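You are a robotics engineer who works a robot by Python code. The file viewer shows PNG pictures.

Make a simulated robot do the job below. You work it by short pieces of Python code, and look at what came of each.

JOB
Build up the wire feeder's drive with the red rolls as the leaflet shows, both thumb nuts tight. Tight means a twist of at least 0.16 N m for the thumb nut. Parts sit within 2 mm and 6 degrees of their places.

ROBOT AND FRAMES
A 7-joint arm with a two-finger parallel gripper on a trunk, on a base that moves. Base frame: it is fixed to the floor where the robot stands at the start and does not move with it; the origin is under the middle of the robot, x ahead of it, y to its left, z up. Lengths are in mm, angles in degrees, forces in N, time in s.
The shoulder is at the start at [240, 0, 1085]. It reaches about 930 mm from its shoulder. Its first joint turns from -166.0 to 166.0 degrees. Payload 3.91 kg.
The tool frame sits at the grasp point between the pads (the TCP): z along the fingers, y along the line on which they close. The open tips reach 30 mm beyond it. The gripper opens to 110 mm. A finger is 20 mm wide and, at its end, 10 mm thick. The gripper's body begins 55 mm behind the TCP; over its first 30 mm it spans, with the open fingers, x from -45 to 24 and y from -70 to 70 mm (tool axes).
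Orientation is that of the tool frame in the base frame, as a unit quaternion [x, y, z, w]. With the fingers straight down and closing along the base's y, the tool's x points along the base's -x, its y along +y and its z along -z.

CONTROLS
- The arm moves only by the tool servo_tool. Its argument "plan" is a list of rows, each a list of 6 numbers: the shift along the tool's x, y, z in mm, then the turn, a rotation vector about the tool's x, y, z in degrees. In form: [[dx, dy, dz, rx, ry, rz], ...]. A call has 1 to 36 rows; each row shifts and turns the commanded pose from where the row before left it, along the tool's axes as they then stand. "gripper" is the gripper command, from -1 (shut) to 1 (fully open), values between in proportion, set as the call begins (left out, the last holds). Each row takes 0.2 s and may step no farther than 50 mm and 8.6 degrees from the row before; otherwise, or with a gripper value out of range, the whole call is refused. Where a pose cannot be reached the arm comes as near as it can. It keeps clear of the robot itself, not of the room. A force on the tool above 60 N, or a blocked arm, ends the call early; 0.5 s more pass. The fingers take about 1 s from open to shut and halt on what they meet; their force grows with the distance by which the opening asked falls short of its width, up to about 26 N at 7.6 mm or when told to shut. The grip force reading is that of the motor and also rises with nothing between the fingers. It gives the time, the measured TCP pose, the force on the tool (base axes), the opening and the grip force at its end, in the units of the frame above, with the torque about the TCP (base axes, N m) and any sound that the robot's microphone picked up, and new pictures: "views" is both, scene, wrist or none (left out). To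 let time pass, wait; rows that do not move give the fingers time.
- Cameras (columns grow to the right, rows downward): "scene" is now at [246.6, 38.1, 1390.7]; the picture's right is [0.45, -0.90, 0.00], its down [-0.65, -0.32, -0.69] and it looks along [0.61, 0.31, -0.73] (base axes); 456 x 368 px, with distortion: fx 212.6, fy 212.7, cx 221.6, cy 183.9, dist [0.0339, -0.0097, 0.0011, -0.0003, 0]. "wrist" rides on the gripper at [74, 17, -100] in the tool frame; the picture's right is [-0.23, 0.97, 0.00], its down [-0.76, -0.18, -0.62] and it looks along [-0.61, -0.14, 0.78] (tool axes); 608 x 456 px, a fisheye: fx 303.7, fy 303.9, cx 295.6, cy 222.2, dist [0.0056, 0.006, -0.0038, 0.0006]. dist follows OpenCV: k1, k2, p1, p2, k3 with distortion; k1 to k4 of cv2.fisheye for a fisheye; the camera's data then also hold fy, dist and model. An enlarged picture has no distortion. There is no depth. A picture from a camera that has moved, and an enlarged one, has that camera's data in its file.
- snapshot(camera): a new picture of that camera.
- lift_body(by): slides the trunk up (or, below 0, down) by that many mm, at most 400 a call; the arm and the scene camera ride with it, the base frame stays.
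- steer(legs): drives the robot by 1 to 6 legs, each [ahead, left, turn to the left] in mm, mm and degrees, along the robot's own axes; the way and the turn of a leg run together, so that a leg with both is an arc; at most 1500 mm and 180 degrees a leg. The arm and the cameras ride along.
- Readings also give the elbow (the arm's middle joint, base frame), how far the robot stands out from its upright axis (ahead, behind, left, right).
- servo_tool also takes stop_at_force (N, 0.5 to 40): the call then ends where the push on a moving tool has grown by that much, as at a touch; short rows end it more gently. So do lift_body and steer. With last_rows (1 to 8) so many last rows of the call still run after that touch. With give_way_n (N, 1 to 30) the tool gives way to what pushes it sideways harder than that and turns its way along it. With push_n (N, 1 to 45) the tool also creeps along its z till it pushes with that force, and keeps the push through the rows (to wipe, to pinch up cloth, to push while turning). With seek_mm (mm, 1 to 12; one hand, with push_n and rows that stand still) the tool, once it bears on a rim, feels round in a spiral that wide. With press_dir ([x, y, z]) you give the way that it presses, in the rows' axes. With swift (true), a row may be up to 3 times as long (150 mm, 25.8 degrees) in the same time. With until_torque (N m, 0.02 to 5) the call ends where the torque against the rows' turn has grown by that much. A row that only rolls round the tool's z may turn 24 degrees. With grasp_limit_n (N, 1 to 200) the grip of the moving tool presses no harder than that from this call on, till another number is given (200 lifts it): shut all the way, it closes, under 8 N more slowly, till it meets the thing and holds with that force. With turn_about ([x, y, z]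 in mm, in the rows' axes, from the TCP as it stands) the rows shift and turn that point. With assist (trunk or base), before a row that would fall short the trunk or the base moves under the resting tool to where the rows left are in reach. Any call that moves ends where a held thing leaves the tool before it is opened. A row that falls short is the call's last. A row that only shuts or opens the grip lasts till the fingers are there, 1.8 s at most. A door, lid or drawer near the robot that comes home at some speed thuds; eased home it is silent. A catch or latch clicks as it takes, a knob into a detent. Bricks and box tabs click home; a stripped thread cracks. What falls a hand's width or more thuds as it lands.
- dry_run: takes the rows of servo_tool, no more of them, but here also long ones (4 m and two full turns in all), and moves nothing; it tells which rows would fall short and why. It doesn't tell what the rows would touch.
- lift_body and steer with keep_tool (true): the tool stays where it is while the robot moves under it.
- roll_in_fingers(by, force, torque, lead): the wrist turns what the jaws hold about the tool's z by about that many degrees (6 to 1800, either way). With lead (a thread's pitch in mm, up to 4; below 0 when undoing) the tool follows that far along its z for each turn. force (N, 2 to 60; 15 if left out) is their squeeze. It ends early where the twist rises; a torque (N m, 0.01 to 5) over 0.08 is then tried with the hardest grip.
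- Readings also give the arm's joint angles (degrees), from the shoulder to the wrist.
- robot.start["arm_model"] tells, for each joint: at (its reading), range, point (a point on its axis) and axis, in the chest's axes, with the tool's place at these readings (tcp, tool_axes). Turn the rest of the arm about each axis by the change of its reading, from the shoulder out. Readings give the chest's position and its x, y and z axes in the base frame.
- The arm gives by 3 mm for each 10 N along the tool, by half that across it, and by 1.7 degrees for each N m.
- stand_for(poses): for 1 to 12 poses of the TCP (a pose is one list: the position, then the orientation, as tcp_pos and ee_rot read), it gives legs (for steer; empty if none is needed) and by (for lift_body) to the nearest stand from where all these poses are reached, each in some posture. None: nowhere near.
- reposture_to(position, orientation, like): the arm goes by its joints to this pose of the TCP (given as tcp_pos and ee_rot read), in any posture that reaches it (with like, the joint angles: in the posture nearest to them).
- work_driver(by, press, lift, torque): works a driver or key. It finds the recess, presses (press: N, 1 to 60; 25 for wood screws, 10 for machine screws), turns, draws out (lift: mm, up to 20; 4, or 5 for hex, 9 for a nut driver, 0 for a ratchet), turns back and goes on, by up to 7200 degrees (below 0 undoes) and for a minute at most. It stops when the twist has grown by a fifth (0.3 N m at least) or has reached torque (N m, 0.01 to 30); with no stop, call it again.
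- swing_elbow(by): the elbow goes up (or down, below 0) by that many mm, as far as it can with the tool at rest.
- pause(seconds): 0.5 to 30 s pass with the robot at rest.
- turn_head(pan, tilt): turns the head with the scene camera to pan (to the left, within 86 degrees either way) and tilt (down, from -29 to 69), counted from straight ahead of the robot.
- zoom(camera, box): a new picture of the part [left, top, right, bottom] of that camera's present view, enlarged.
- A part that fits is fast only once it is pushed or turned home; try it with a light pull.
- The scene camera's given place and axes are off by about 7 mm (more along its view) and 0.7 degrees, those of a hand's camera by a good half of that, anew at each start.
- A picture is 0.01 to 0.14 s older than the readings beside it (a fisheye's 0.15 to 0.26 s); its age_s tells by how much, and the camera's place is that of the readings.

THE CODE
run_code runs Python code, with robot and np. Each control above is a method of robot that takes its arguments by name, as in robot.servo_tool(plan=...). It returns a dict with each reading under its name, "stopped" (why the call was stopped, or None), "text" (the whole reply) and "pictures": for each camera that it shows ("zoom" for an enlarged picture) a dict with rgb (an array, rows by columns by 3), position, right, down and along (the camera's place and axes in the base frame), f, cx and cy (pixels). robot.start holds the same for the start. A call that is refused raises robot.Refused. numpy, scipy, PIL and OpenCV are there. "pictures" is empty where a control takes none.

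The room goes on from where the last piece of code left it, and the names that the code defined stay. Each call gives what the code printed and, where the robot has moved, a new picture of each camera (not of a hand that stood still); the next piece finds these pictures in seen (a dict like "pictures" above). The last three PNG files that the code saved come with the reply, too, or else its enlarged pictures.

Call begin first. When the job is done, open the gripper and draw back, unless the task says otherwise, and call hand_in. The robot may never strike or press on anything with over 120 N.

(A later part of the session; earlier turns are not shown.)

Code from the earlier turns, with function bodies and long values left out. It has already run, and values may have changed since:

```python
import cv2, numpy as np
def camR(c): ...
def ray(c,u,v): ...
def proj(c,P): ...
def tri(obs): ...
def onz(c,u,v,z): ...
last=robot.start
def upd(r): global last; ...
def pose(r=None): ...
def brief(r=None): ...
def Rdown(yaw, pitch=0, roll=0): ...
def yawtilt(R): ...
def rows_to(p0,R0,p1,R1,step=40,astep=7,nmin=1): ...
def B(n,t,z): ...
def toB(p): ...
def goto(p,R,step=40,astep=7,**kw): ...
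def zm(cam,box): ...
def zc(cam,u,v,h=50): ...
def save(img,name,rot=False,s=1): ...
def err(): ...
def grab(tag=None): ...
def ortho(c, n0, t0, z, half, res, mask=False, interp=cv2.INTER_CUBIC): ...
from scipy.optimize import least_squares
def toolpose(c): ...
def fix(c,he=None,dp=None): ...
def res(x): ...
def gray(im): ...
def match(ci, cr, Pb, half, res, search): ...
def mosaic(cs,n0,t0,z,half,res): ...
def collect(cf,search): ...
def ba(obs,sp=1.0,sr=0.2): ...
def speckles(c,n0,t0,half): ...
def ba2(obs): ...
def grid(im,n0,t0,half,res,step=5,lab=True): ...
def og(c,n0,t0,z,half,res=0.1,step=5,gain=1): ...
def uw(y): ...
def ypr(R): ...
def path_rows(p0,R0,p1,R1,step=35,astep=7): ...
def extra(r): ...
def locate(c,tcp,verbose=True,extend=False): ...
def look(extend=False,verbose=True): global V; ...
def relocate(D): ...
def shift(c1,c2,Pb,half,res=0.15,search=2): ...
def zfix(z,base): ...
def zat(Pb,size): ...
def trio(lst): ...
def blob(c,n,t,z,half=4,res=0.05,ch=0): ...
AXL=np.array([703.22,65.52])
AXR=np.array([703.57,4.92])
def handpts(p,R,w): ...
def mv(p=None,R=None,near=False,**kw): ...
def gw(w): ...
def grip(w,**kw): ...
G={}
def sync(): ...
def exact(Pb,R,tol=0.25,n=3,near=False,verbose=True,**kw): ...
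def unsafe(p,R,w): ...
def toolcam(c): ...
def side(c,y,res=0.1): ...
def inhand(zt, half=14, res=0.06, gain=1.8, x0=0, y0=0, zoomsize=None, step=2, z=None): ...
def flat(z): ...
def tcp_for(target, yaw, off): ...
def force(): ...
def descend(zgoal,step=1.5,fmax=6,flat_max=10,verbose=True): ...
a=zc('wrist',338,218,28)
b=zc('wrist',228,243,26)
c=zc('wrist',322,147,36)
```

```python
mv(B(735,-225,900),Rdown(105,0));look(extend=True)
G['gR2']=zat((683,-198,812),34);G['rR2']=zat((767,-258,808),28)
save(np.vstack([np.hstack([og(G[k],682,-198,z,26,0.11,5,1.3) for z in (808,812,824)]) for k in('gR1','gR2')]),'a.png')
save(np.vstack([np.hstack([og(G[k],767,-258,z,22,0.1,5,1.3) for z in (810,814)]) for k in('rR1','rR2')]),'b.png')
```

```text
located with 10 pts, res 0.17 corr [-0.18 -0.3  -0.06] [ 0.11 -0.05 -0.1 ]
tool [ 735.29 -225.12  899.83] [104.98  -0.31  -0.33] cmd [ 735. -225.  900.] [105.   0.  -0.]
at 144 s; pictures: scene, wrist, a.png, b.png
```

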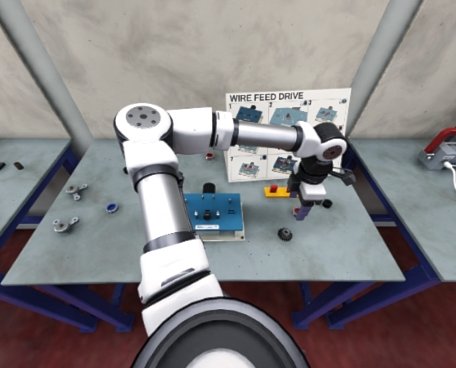

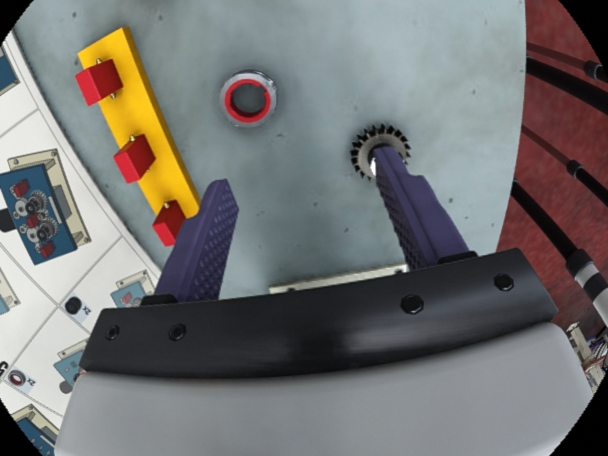

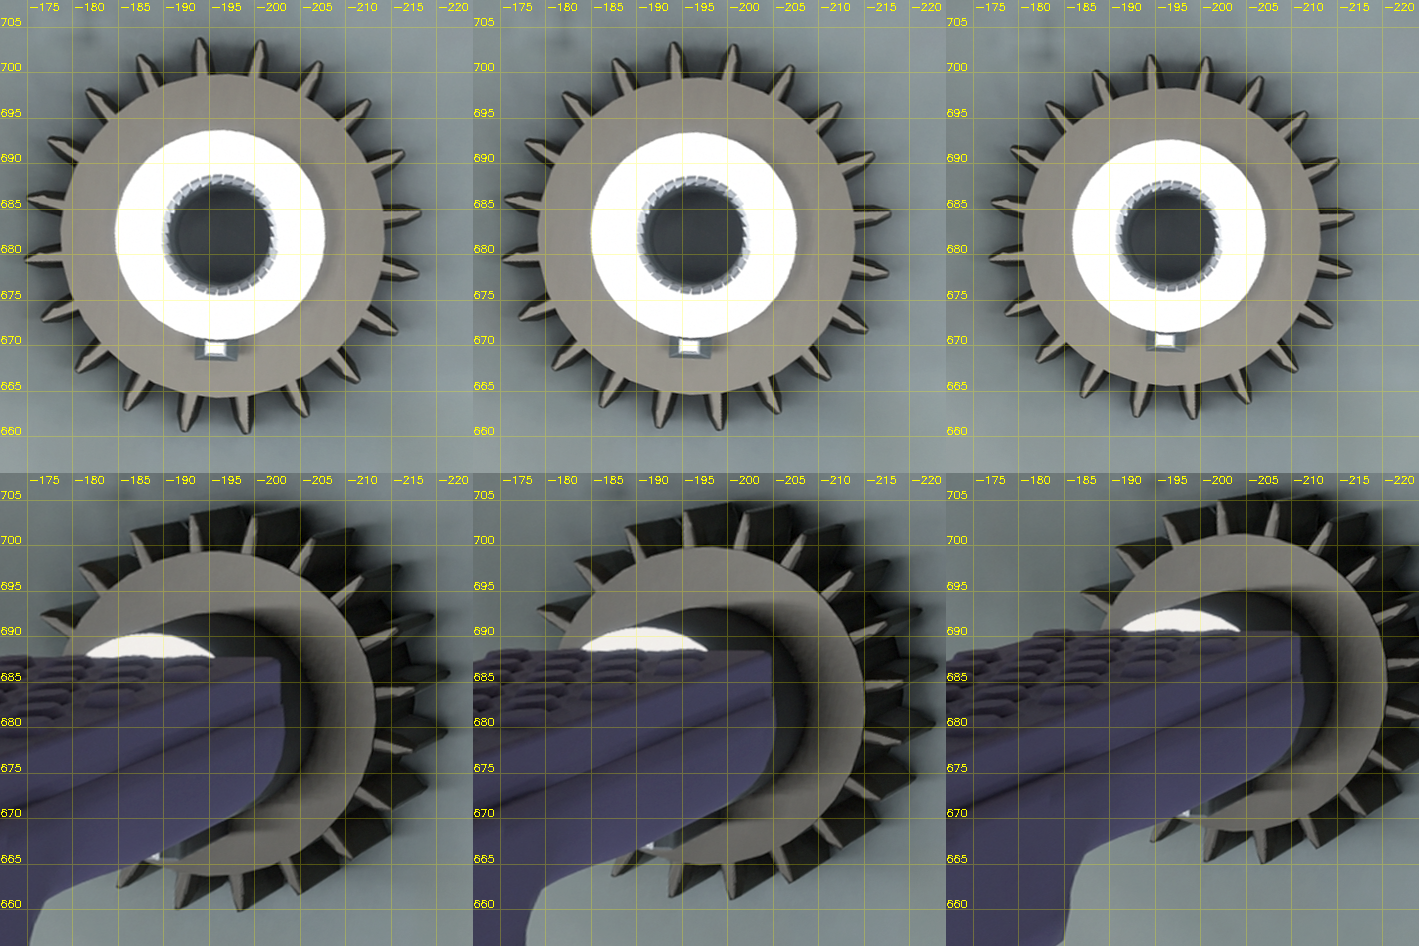

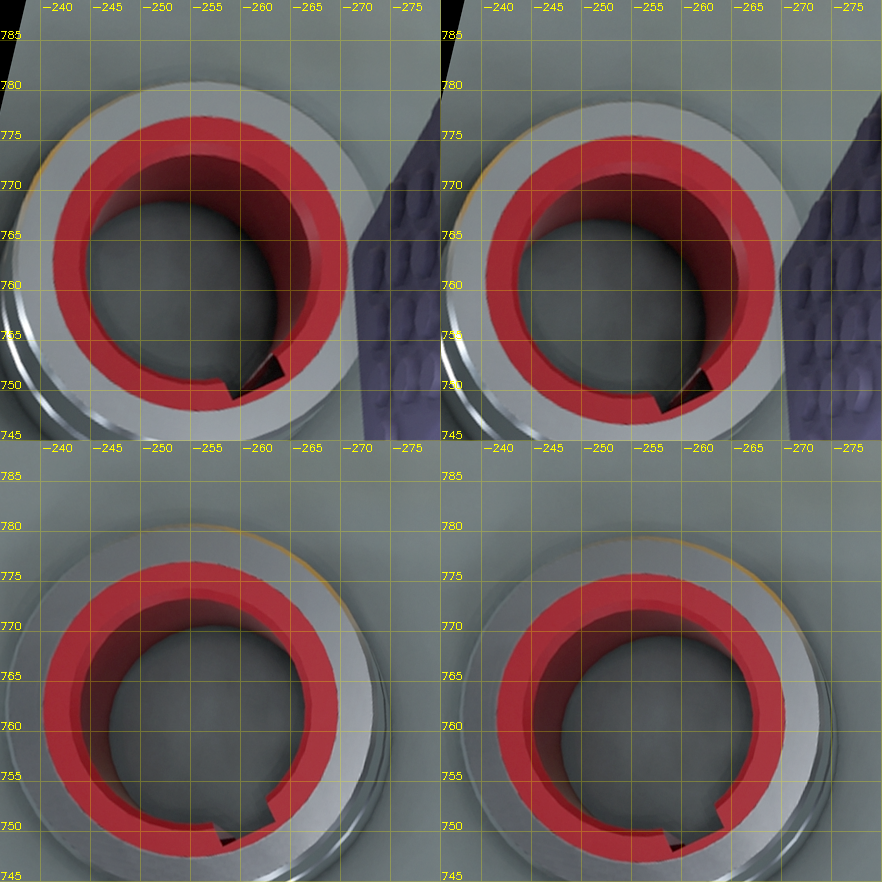

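```python
grip(38)
mv(B(682,-196.6,900),Rdown(12.7))
exact((682,-196.6,860),Rdown(12.7),n=2,tol=0.4)
z=zat((682,-196.6,815),32)
a=np.hstack([og(z,682,-196.6,822.3,14,0.06,2,1.3),og(z,682,-196.6,809,24,0.1029,5,1.3)[:467]])
mv(B(682,-196.6,842.3),step=8);look()
r=grip(0);brief()
look();Vg=V
zt=V['tool'][0][2]-822.3;print(zt)
zi=flat(inhand(zt,zoomsize=36))
save(a,'a.png')
save(np.hstack([og(zi,0,0,-zt,14,0.06,2,1.5),og(zi,0,0,-zt-13.5,24,0.1029,5,1.5)[:467]]),'b.png')
```

```text
err [ 0.44 -0.72  1.68] [-0.21 -0.    0.05] F [ 0.1 -0.   0.7]
 err [-0.57  0.32 -0.29] [-0.2   0.03  0.05] F [0.6 0.8 0.5]
 err [-0.57 -0.38 -0.32] [ 0.32  0.02 -0.45] F [-0.1  0.4 -0.5]
located with 14 pts, res 0.13 corr [-0.99  0.06 -0.36] [ 0.01 -0.02  0.07]
tool [ 680.63 -195.88  841.51] [13.15 -0.02  0.31] cmd [ 682.  -196.6  842.3] [12.7  0.  -0. ]
t 155.8 p [709.1 -13.3 841.5] yaw/tilt [12.97  0.04  0.34] F [0.8, -0.9, -0.9] T [0.02, 0.0, -0.03] w 20.8 gf 26.0 stop None
located with 14 pts, res 0.11 corr [-0.96  0.04 -0.33] [ 0.02 -0.02  0.07]
tool [ 680.65 -195.92  841.53] [13.14 -0.02  0.29] cmd [ 682.  -196.6  842.3] [12.7  0.  -0. ]
19.23011332287001
at 156 s; pictures: scene, wrist, a.png, b.png
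```

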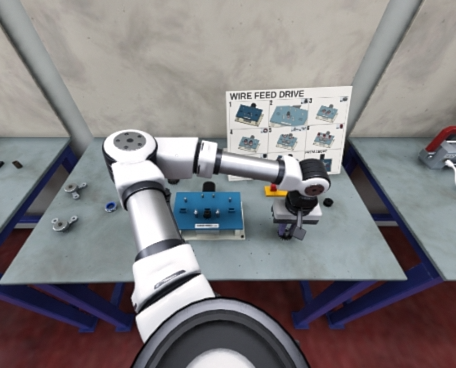

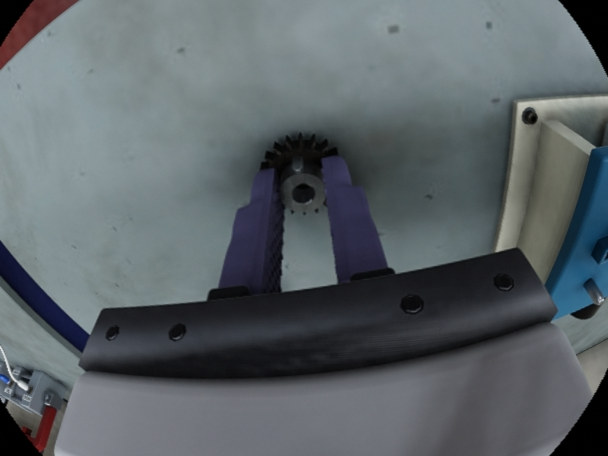

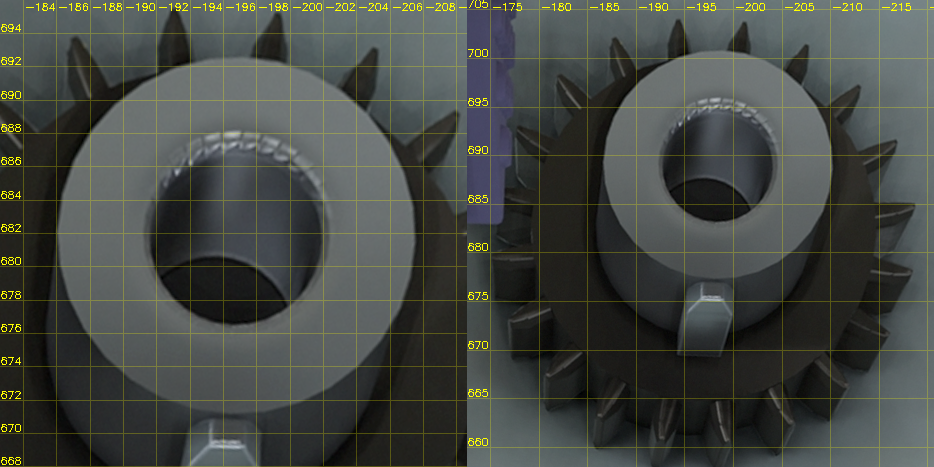

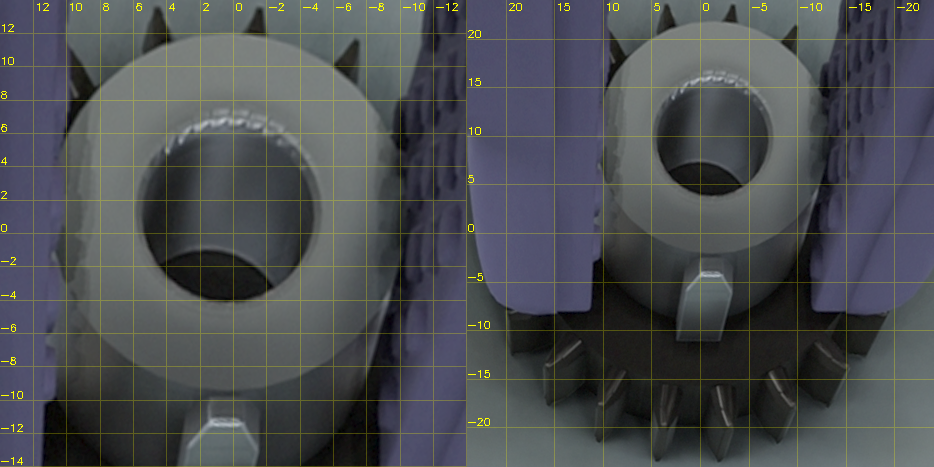

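```python
mv(B(682,-196.6,870),step=10);mv(B(682,-196.6,970))
yaw=106.2;off=(1.3,0.25)
q=tcp_for(AXR,yaw,off);print(q)
mv(B(*q,970),Rdown(yaw))
exact((*q,944),Rdown(yaw),near=True,step=12,n=2,tol=0.4)
descend(928,2.5,4)
exact((*q,928),Rdown(yaw),near=True,n=2,tol=0.35)
zi=flat(inhand(zt,zoomsize=36))
save(np.hstack([og(zi,0,0,-zt,14,0.06,2,1.5),og(zi,0,0,-zt-13.5,24,0.1029,5,1.5)[:467]]),'b.png')
```

```text
[703.847   3.626]
 err [-0.15  1.77 -2.49] [-0.04  0.12 -0.03] F [-0.1  0.3 -1.1]
 err [-0.06 -0.23  0.13] [-0.04  0.08 -0.04] F [ 0.4  0.8 -0.9]
 cmd z 941.5 tcp [703.2   3.1 942.3] F [ 0.   0.5 -1.3] T [ 0.03  0.01 -0.01]
 cmd z 939.0 tcp [703.8   3.2 939. ] F [ 0.2 -0.  -1. ] T [-0.02 -0.03  0.02]
 cmd z 936.5 tcp [702.9   2.4 936.3] F [-0.2  0.3 -1.3] T [-0.02 -0.   -0.01]
 cmd z 934.0 tcp [702.7   2.8 934.3] F [-0.   0.2 -1.2] T [ 0.02  0.05 -0.01]
 cmd z 931.5 tcp [702.4   2.8 931.3] F [-0.3  0.1 -1.5] T [ 0.04 -0.01 -0.02]
 cmd z 929.0 tcp [703.    2.5 928.9] F [ 0.   0.1 -0.7] T [ 0.01 -0.02  0.03]
 cmd z 928.0 tcp [703.1   2.1 928. ] F [ 0.1 -0.1 -1.3] T [0.02 0.   0.01]
 err [-0.88 -1.5   0.08] [-0.05  0.09 -0.04] F [-0.1  0.3 -1.5]
 err [ 0.07  0.54 -0.32] [-0.03  0.1  -0.03] F [ 0.3 -1.5 -1.1]
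 err [ 0.11  0.53 -0.27] [-0.04  0.11 -0.04] F [ 1.1  1.  -1.4]
at 172 s; pictures: scene, wrist, b.png
```

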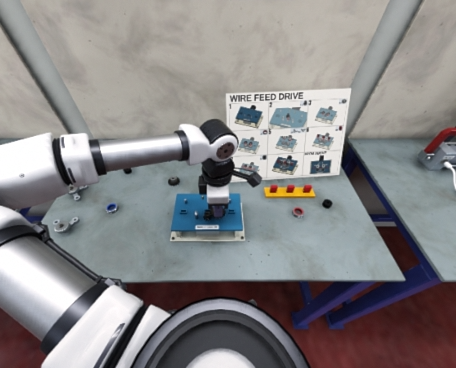

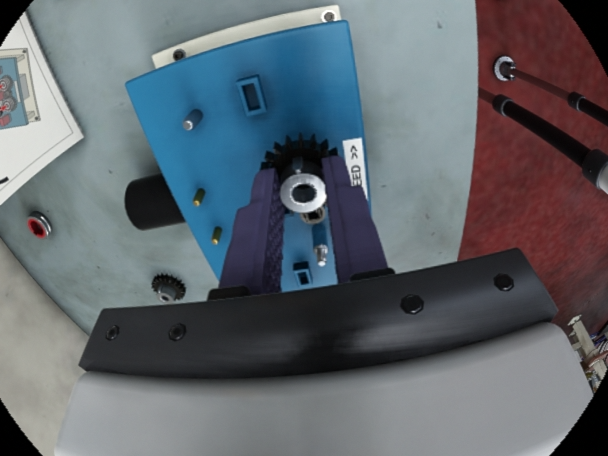

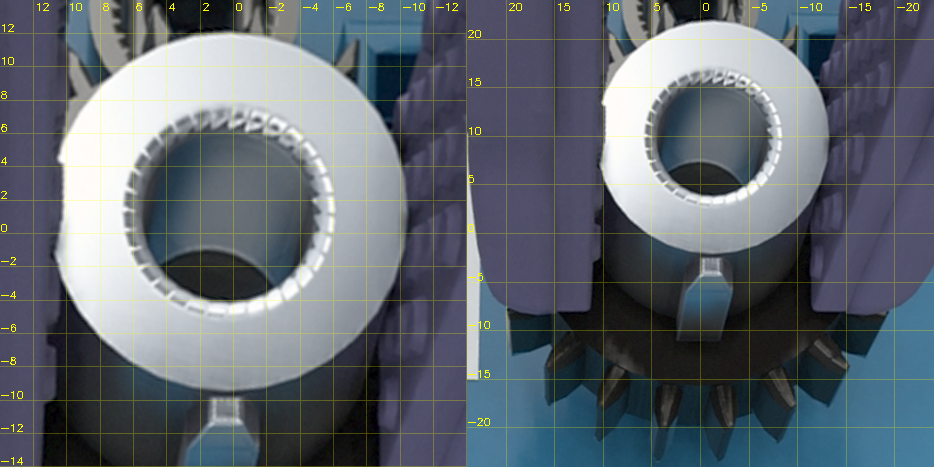

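```python
descend(900.5,1.5,6);look()
```

```text
cmd z 926.5 tcp [705.8   4.5 926.1] F [-0.   0.3 -1.2] T [0.   0.   0.03]
 cmd z 925.0 tcp [704.6   5.3 923.9] F [-0.   0.3 -1.2] T [0.01 0.02 0.  ]
 cmd z 923.5 tcp [703.5   3.6 924. ] F [-0.3 -0.4 -0.8] T [-0.04  0.01 -0.03]
 cmd z 922.0 tcp [703.7   3.7 923.7] F [-2.9 -2.1  0. ] T [-0.06  0.11 -0.01]
 cmd z 920.5 tcp [704.4   3.6 920.8] F [-2.9 -1.  -0.2] T [-0.    0.1  -0.01]
 cmd z 919.0 tcp [704.5   2.4 919.4] F [-2.9  0.   0. ] T [-0.    0.11 -0.02]
 cmd z 917.5 tcp [703.    4.2 919.2] F [ 0.  -2.1 -0.6] T [-0.13  0.05  0.01]
 cmd z 916.0 tcp [703.5   3.7 915.8] F [-0.7 -2.9 -0.3] T [-0.08  0.03  0.03]
 cmd z 914.5 tcp [703.    3.3 914.2] F [-1.  -3.7 -0.4] T [-0.12  0.07 -0.01]
 cmd z 913.0 tcp [705.2   3.9 913.9] F [-0.9 -3.3 -0.4] T [-0.1  -0.03  0.03]
 cmd z 911.5 tcp [702.3   3.4 911.6] F [ 1.8 -1.2 -0.8] T [-0.05 -0.07  0.  ]
 cmd z 910.0 tcp [703.3   3.8 909.8] F [ 1.  -2.2 -0.9] T [-0.14 -0.    0.03]
 cmd z 908.5 tcp [702.6   3.2 909.4] F [ 0.6 -0.6 -0.8] T [ 0.01 -0.01  0.03]
 cmd z 907.0 tcp [702.4   3.5 906.4] F [ 0.4 -1.9 -0.4] T [-0.12 -0.03  0.  ]
 cmd z 905.5 tcp [703.2   4.5 906.5] F [ 0.  -1.  -0.5] T [-0.03 -0.   -0.01]
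 cmd z 904.0 tcp [702.7   3.4 904.8] F [-0.2 -3.1  0.1] T [-0.08  0.01  0.04]
 cmd z 902.5 tcp [703.6   4.4 903.4] F [-0.6  0.4  1.9] T [-0.04 -0.03 -0.01]
 cmd z 901.0 tcp [703.5   4.5 903.3] F [-0.4 -0.2  5.3] T [-0.05 -0.02  0.03]
 cmd z 900.5 tcp [703.5   4.5 903.3] F [-0.2 -0.1  6.2] T [-0.04  0.   -0.03]
located with 10 pts, res 0.09 corr [ 0.14 -0.34 -0.12] [ 0.07  0.   -0.04]
tool [703.73   3.54 903.57] [106.23  -0.32   0.08] cmd [703.85   3.63 900.5 ] [106.2   0.   -0. ]
at 186 s; pictures: scene, wrist
```

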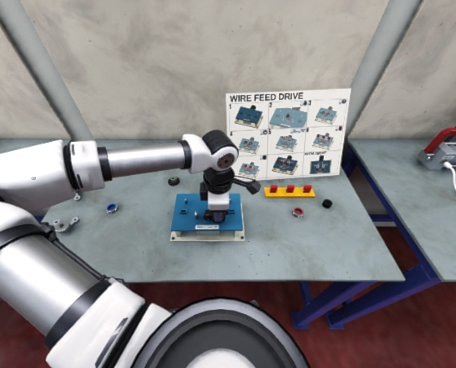

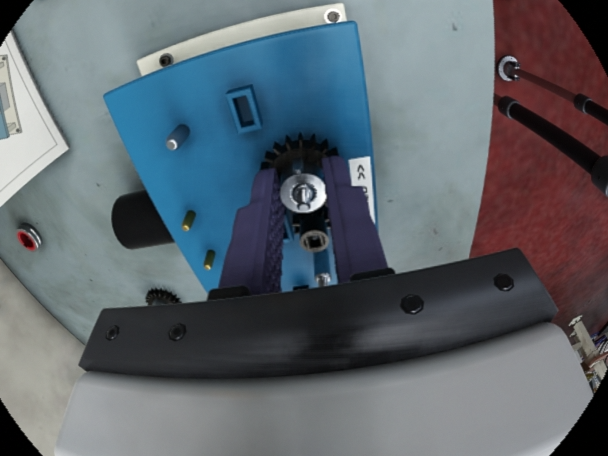

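```python
mv(B(*q,903.2),near=True)
grip(32);brief()
mv(B(*q,935),near=True,step=10);mv(B(*q,960),near=True)
grip(38)
mv(B(898,200,960),Rdown(112.6));mv(B(898,215,900));look(extend=True)
z1=zat((898,169,812),32)
mv(B(898,169,900));exact((898,169,862),Rdown(112.6),n=1,tol=0.5)
z2=zat((898,169,812),32)
save(np.vstack([np.hstack([og(z,898,169,822.3,14,0.06,2,1.3),og(z,898,169,808.5,24,0.1029,5,1.3)[:467]]) for z in(z1,z2)]),'a.png')
```

```text
t 188.1 p [678.5 186.4 903.4] yaw/tilt [106.26  -0.32   0.05] F [0.5, -0.8, -0.3] T [0.04, 0.04, -0.01] w 31.8 gf 0.1 stop None
located with 16 pts, res 0.13 corr [-0.4  -0.28 -0.3 ] [ 0.01 -0.06 -0.05]
tool [897.39 215.16 900.57] [112.57  -0.11   0.12] cmd [898. 215. 900.] [112.6   0.   -0. ]
 err [-0.77  0.88  0.54] [ 0.1  -0.09  0.02] F [ 0.8 -0.1  0.1]
 err [ 0.1  -0.19  0.6 ] [ 0.11 -0.07  0.02] F [-0.5 -0.6  0.1]
at 198 s; pictures: scene, wrist, a.png
```

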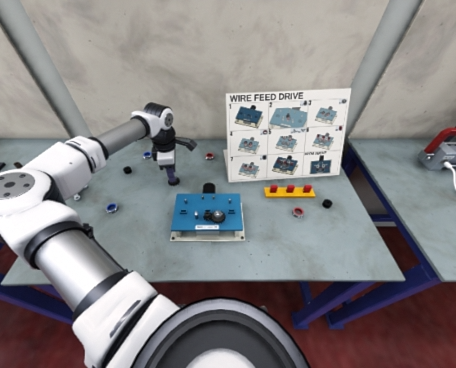

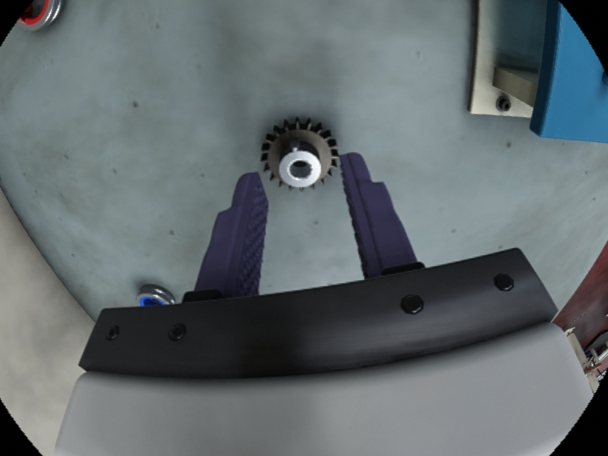

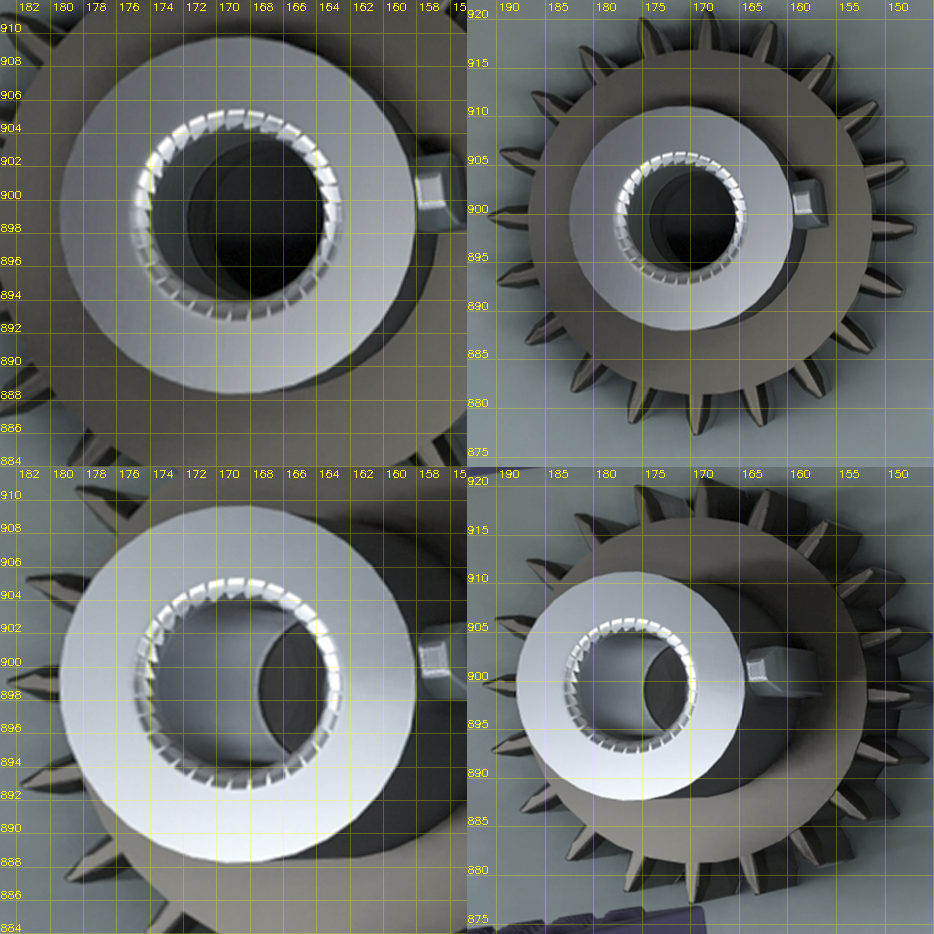

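```python
mv(B(899,168.8,842),Rdown(112.4),step=8);look()
r=grip(0);brief()
look();Vg=V
zt=V['tool'][0][2]-822.3;print(zt)
mv(B(899,168.8,870),step=10);mv(B(899,168.8,970));mv(B(704,65,970),Rdown(105.3));look()
zi=flat(inhand(zt,zoomsize=36))
save(np.hstack([og(zi,0,0,-zt,14,0.06,2,1.5),og(zi,0,0,-zt-13.5,24,0.1029,5,1.5)[:467]]),'b.png')
```

```text
located with 16 pts, res 0.11 corr [ 0.64  0.15 -0.44] [ 0.01 -0.03  0.  ]
tool [899.49 168.53 841.45] [112.59  -0.06   0.08] cmd [899.  168.8 842. ] [112.4   0.   -0. ]
t 201.2 p [824.1 394.  841.6] yaw/tilt [112.59  -0.16   0.03] F [0.0, 0.3, -1.7] T [0.01, -0.03, 0.02] w 20.6 gf 26.2 stop None
located with 16 pts, res 0.11 corr [ 0.67  0.2  -0.35] [-0.   -0.1  -0.02]
tool [899.56 168.58 841.55] [112.57  -0.07   0.13] cmd [899.  168.8 842. ] [112.4   0.   -0. ]
19.251143563706364
located with 16 pts, res 0.08 corr [ 0.77  0.36 -0.11] [-0.01  0.07  0.08]
tool [705.75  64.13 969.94] [105.27   0.12  -0.23] cmd [704.  65. 970.] [105.3   0.   -0. ]
at 206 s; pictures: scene, wrist, b.png
```

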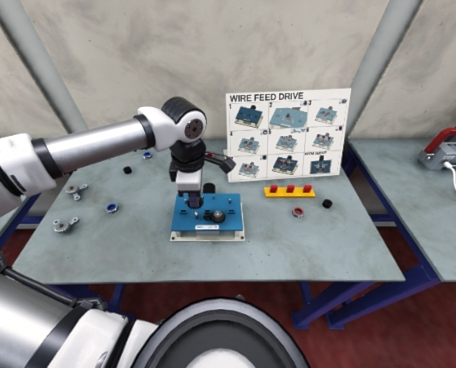

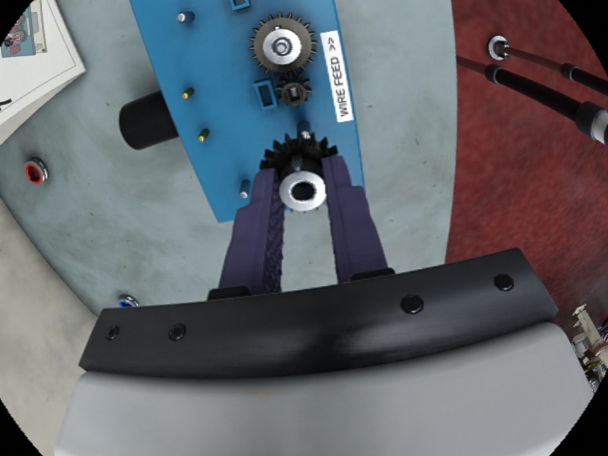

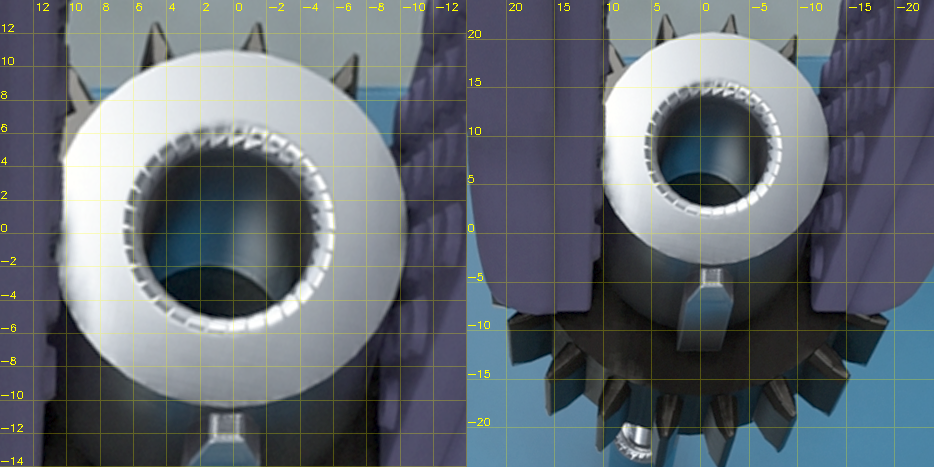

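```python
yaw=105.8;off=(0.28,0.22)
q=tcp_for(AXL,yaw,off);print(q)
exact((*q,944),Rdown(yaw),near=True,step=12,n=2,tol=0.5)
ok=descend(929,3,4,verbose=False)
exact((*q,928),Rdown(yaw),near=True,n=2,tol=0.4)
descend(900.5,1.5,6);look()
```

```text
[703.444  65.243]
 err [ 1.98 -0.92  0.08] [-0.25  0.16  0.  ] F [ 0.2 -0.5 -2. ]
 err [-0.44  0.09 -0.87] [-0.01 -0.06 -0.25] F [-0.1  0.5 -1.9]
 err [-1.09  0.35 -0.12] [-0.01 -0.03 -0.27] F [ 0.4 -0.  -2. ]
 err [-0.07  0.34 -0.66] [ 0.   -0.06 -0.24] F [ 0.1 -0.  -1.6]
 cmd z 926.5 tcp [703.7  64.9 924.4] F [-0.1 -0.  -1.4] T [0.04 0.03 0.01]
 cmd z 925.0 tcp [702.7  65.6 924.8] F [-0.1 -0.2 -0.7] T [0.01 0.03 0.02]
 cmd z 923.5 tcp [701.6  64.8 922.6] F [ 0.2 -0.3 -1.6] T [ 0.01  0.01 -0.03]
 cmd z 922.0 tcp [703.9  64.5 922.5] F [-0.2 -2.7 -0.3] T [-0.11 -0.01  0.01]
 cmd z 920.5 tcp [703.5  66.3 919.8] F [ 0.3 -1.3 -1. ] T [-0.03 -0.   -0.04]
 cmd z 919.0 tcp [702.4  65.4 920.1] F [ 0.2 -3.  -0.1] T [-0.09  0.01  0.  ]
 cmd z 917.5 tcp [703.8  64.9 917.7] F [-0.3 -0.5 -0.9] T [-0.02  0.01  0.  ]
 cmd z 916.0 tcp [702.5  65.6 915.3] F [-0.1 -0.3 -1.7] T [-0.02  0.01 -0.02]
 cmd z 914.5 tcp [703.6  64.8 912.1] F [-0.1 -0.2 -1.1] T [ 0.   -0.02 -0.02]
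 cmd z 913.0 tcp [704.3  65.1 912.5] F [-0.2  0.3 -0.9] T [-0.01 -0.03 -0.01]
 cmd z 911.5 tcp [702.9  66.1 911.8] F [-0.3 -0.3 -1. ] T [-0.01  0.01  0.01]
 cmd z 910.0 tcp [702.5  64.8 910.2] F [ 0.  -0.6 -0.8] T [0.   0.   0.05]
 cmd z 908.5 tcp [704.2  65.2 907.7] F [-0.4 -0.1 -1. ] T [-0.03 -0.   -0.03]
 cmd z 907.0 tcp [704.1  64.6 907.7] F [ 0.   0.2 -1. ] T [-0.02  0.03  0.  ]
 cmd z 905.5 tcp [703.   65.1 904.8] F [ 0.1 -0.3 -1.4] T [-0.03 -0.02 -0.01]
 cmd z 904.0 tcp [702.3  65.2 904.5] F [ 1.5  0.  -0.7] T [-0.01 -0.02  0.  ]
 cmd z 902.5 tcp [703.1  65.6 903.1] F [ 0.4 -0.1  1.3] T [-0.   -0.01  0.03]
 cmd z 901.0 tcp [703.1  65.6 903.1] F [0.6 0.2 5.6] T [ 0.01 -0.07  0.03]
 cmd z 900.5 tcp [703.1  65.6 903.1] F [0.3 0.1 8. ] T [0.02 0.   0.01]
located with 12 pts, res 0.06 corr [0.45 0.73 0.15] [0.05 0.09 0.01]
tool [703.36  65.3  903.83] [106.06  -0.07   0.08] cmd [703.44  65.24 900.5 ] [105.8   0.   -0. ]
at 228 s; pictures: scene, wrist
```

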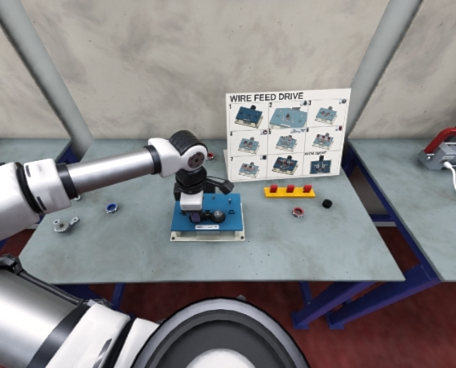

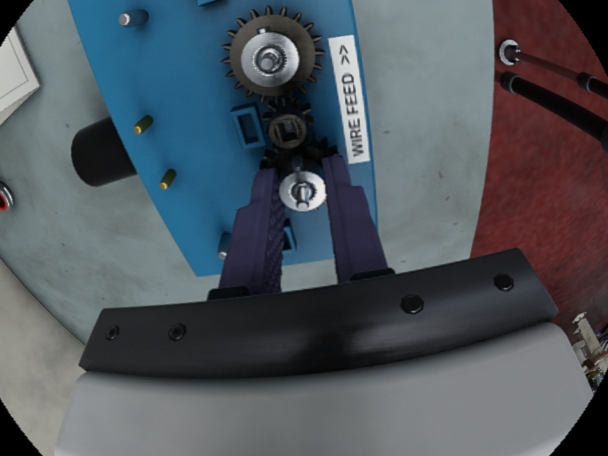

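```python
mv(B(*q,903.2),near=True)
grip(32);brief()
mv(B(*q,935),near=True,step=10);mv(B(*q,960),near=True)
grip(70)
mv(B(735,33,960),Rdown(15,20));look()
z=zat((703,35,875),60);ZG=z
save(np.vstack([og(z,703.4,35.2,zz,(25,56),0.085,5,1.5) for zz in (870.5,883)]),'a.png')
sc=robot.zoom(camera='scene',box=[175,185,240,235])['pictures']['zoom'];save(sc['rgb'],'b.png',s=2)
```

```text
t 230.2 p [662.4 245.  902.4] yaw/tilt [105.85  -0.07   0.09] F [0.4, -0.6, -0.2] T [0.02, 0.01, -0.03] w 31.6 gf 0.0 stop None
located with 29 pts, res 0.08 corr [0.   0.04 0.23] [-0.09 -0.   -0.03]
tool [734.04  33.15 960.  ] [15.14 19.86 -0.1 ] cmd [735.  33. 960.] [15. 20. -0.]
at 237 s; pictures: scene, wrist, a.png, b.png
```

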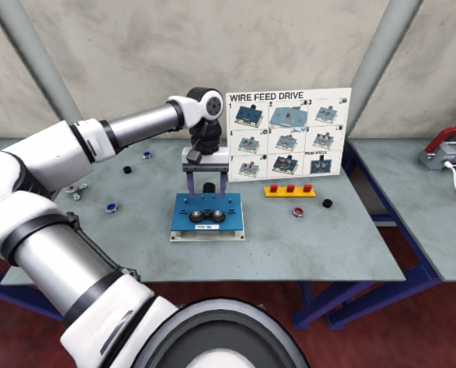

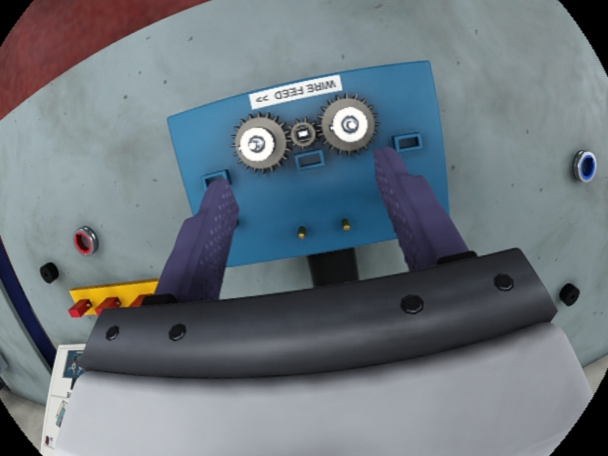

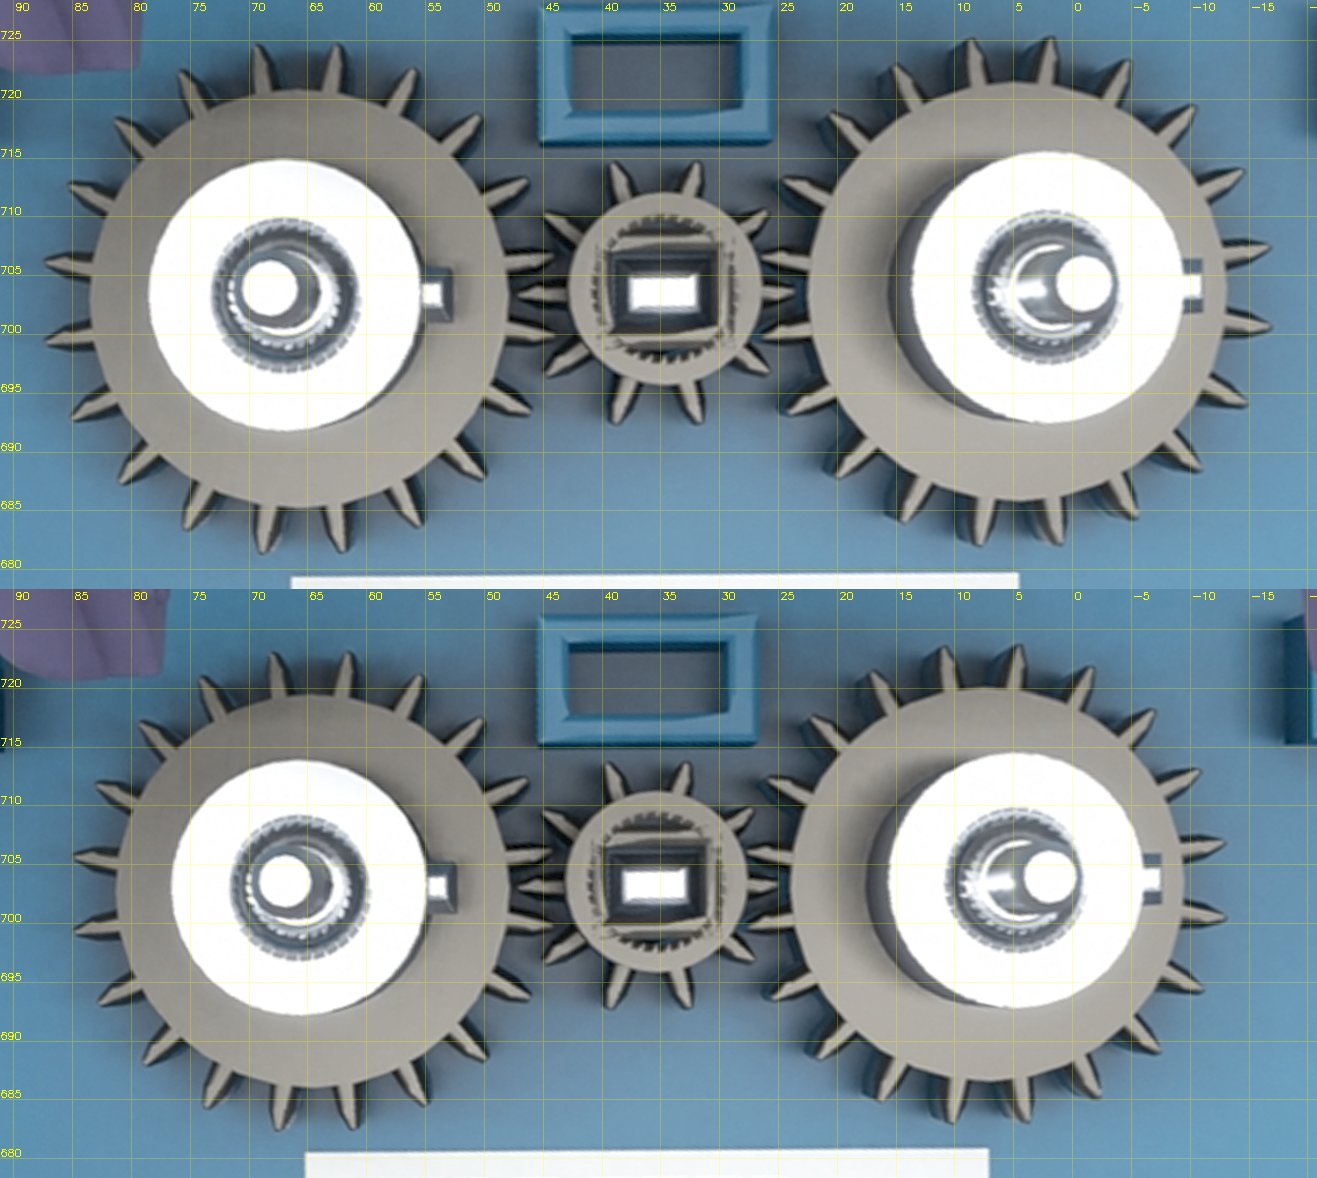

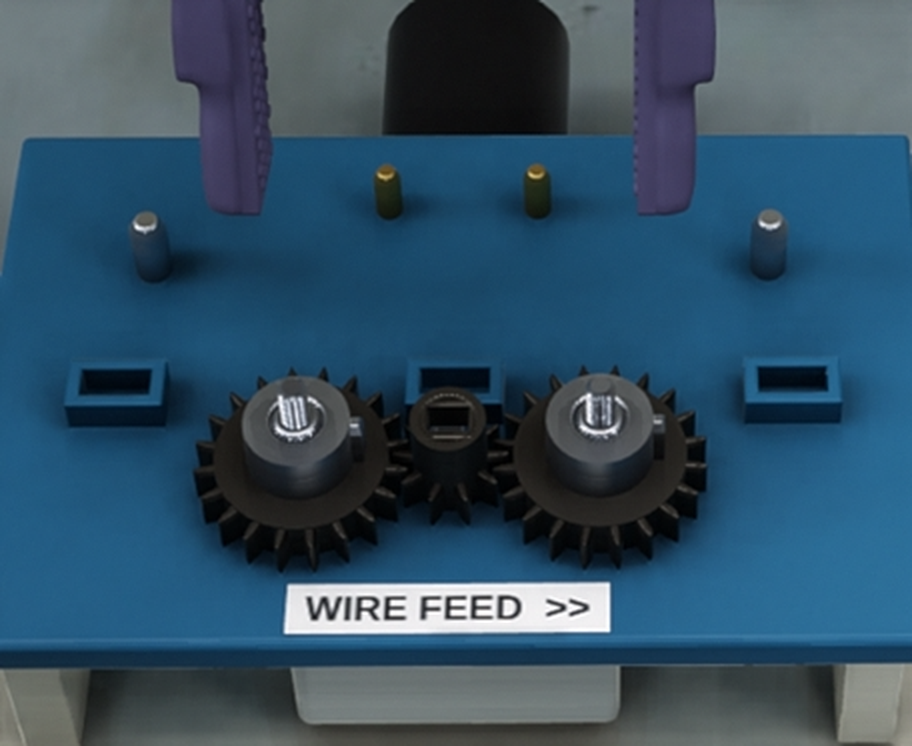

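```python
grip(54)
mv(B(740,-100,960),Rdown(42));mv(B(785,-243,900));look(extend=True)
z1=zat((762,-255.3,808),30)
exact((761.8,-255.3,852),Rdown(42),n=1,tol=0.5)
z2=zat((762,-255.3,808),30)
save(np.hstack([og(z,762,-255,812,21,0.06,2,1.3) for z in(z1,z2)]),'a.png')
```

```text
OFF by (array([-0.341,  2.852, -3.8  ]), array([ 0.23 , -0.28 , -0.091]))
located with 10 pts, res 0.14 corr [-0.06 -0.23  0.12] [-0.06  0.03 -0.  ]
tool [ 783.26 -242.44  898.66] [41.92 -0.21  0.1 ] cmd [ 785. -243.  900.] [42.  0. -0.]
 err [-1.65  0.15 -1.23] [ 0.05 -0.25  0.08] F [-0.4 -0.2 -0.2]
 err [ 0.21 -0.11 -0.1 ] [-0.14  0.26  0.08] F [-0.2 -1.2 -0.4]
at 245 s; pictures: scene, wrist, a.png
```

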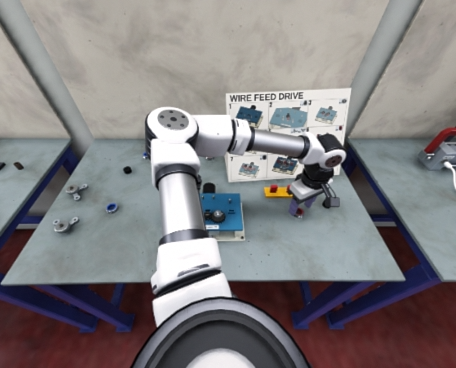

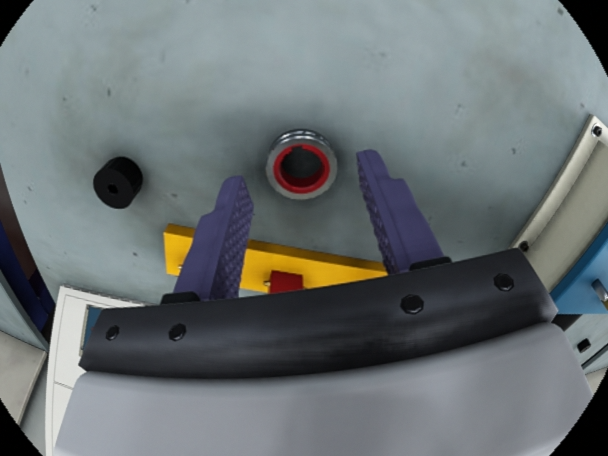

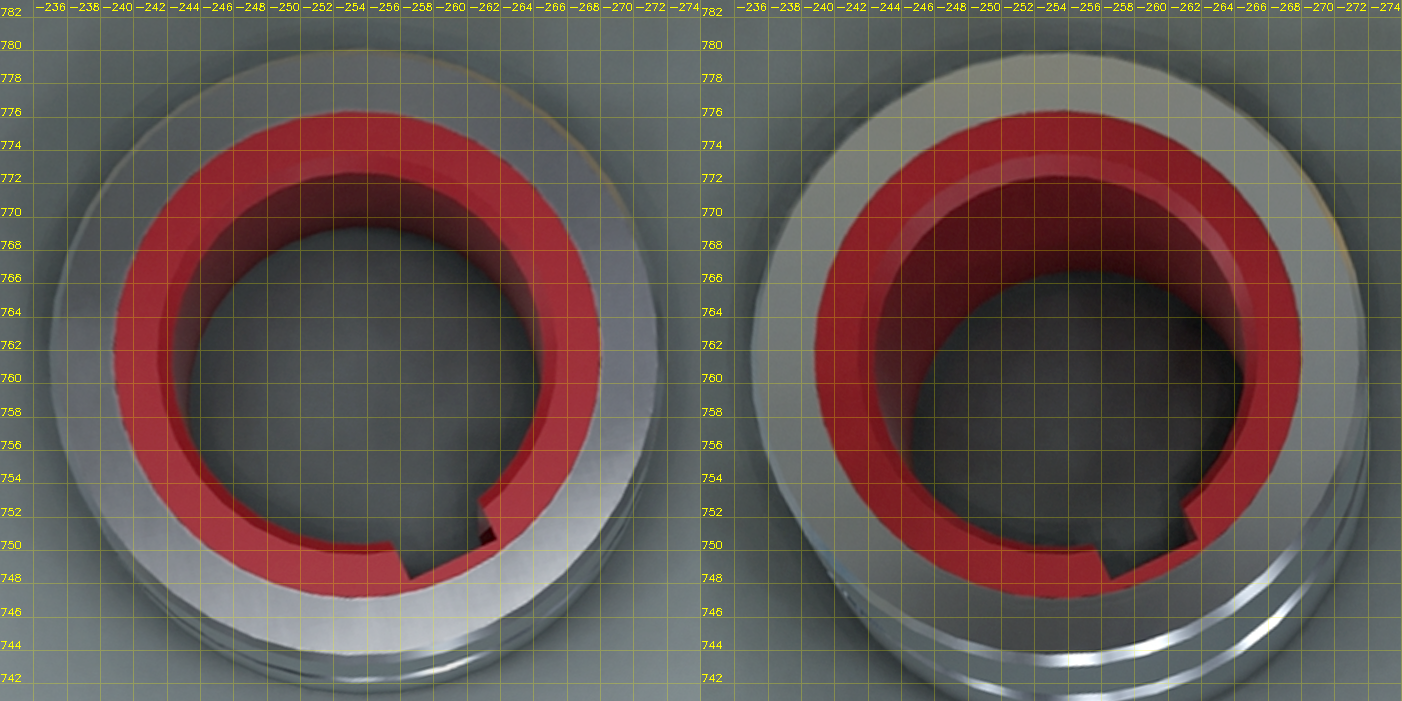

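```python
def circfit(P):
    s=least_squares(lambda x:np.hypot(*(P-x[:2]).T)-x[2],[*P.mean(0),np.hypot(*(P-P.mean(0)).T).mean()],loss='soft_l1',f_scale=0.05);return s.x
def rollfit(z,n0,t0,zz):
    res=0.06;im=ortho(z,n0,t0,zz,21,res).astype(float);c=int(21/res)
    red=(im[...,0]-(im[...,1]+im[...,2])/2)/(im.sum(2)/3+15)
    from scipy.ndimage import map_coordinates as mc
    x=np.array([0,0,14.6])
    for it in range(2):
        P=[]
        for a in np.radians(np.arange(0,360,3)):
            rr=np.arange(17.5,11.5,-0.03);n=x[0]+rr*np.cos(a);t=x[1]+rr*np.sin(a)
            v=mc(red,[c-n/res,c-t/res],order=1);k=np.where(v>v.max()/2)[0]
            if v.max()>0.5 and k[0]>0:P.append((n[k[0]],t[k[0]]))
        x=circfit(np.array(P))
    a=np.radians(np.arange(0,360,0.1));v=mc(red,[c-(x[0]+13*np.cos(a))/res,c-(x[1]+13*np.sin(a))/res],order=1)
    m=(v<np.median(v)/2).astype(int);k=np.ones(240);s=np.convolve(np.r_[m,m,m],k,'same')[3600:7200];i=s.argmax()
    idx=[j for j in range(i-200,i+200) if m[j%3600]]
    return np.round([n0+x[0],t0+x[1],x[2],(min(idx)+max(idx))/20%360,(max(idx)-min(idx))/10],2)
print(rollfit(z1,762,-255,812),rollfit(z2,762,-255,812))
mv(B(761.8,-255.4,832.8),Rdown(40),step=8,near=True);look()
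r=grip(0);brief()
look();Vg=V
zt=V['tool'][0][2]-812;print(zt)
mv(B(761.8,-255.4,860),step=10);mv(B(761.8,-255.4,970));mv(B(704,5,970),Rdown(105.3));look()
zi=flat(inhand(zt,zoomsize=32));print(rollfit(zi,0,0,-zt))
save(og(zi,0,0,-zt,21,0.06,2,1.5),'b.png')
```

```text
[ 761.78 -255.4    14.53  204.95   25.1 ] [ 761.74 -255.39   14.55  204.95   24.9 ]
located with 9 pts, res 0.11 corr [-0.96  0.11 -0.99] [-0.02  0.05  0.01]
tool [ 763.31 -255.42  832.61] [40.19  0.32 -0.13] cmd [ 761.8 -255.4  832.8] [40.  0. -0.]
t 247.8 p [804.8 -48.4 833.5] yaw/tilt [40.13  0.32 -0.12] F [0.2, 0.4, 0.7] T [-0.02, 0.0, 0.0] w 35.9 gf 26.1 stop None
located with 8 pts, res 0.11 corr [-0.95 -0.02 -0.99] [ 0.01 -0.    0.02]
tool [ 763.39 -255.54  832.72] [40.2   0.26 -0.1 ] cmd [ 761.8 -255.4  832.8] [40.  0. -0.]
20.717921139545638
located with 11 pts, res 0.13 corr [-0.12  0.74 -0.25] [ 0.02  0.03 -0.02]
tool [705.74   4.44 970.62] [105.21  -0.37  -0.14] cmd [704.   5. 970.] [105.3   0.   -0. ]
[ -1.58   0.01  14.35 178.65  23.9 ]
at 254 s; pictures: scene, wrist, b.png
```

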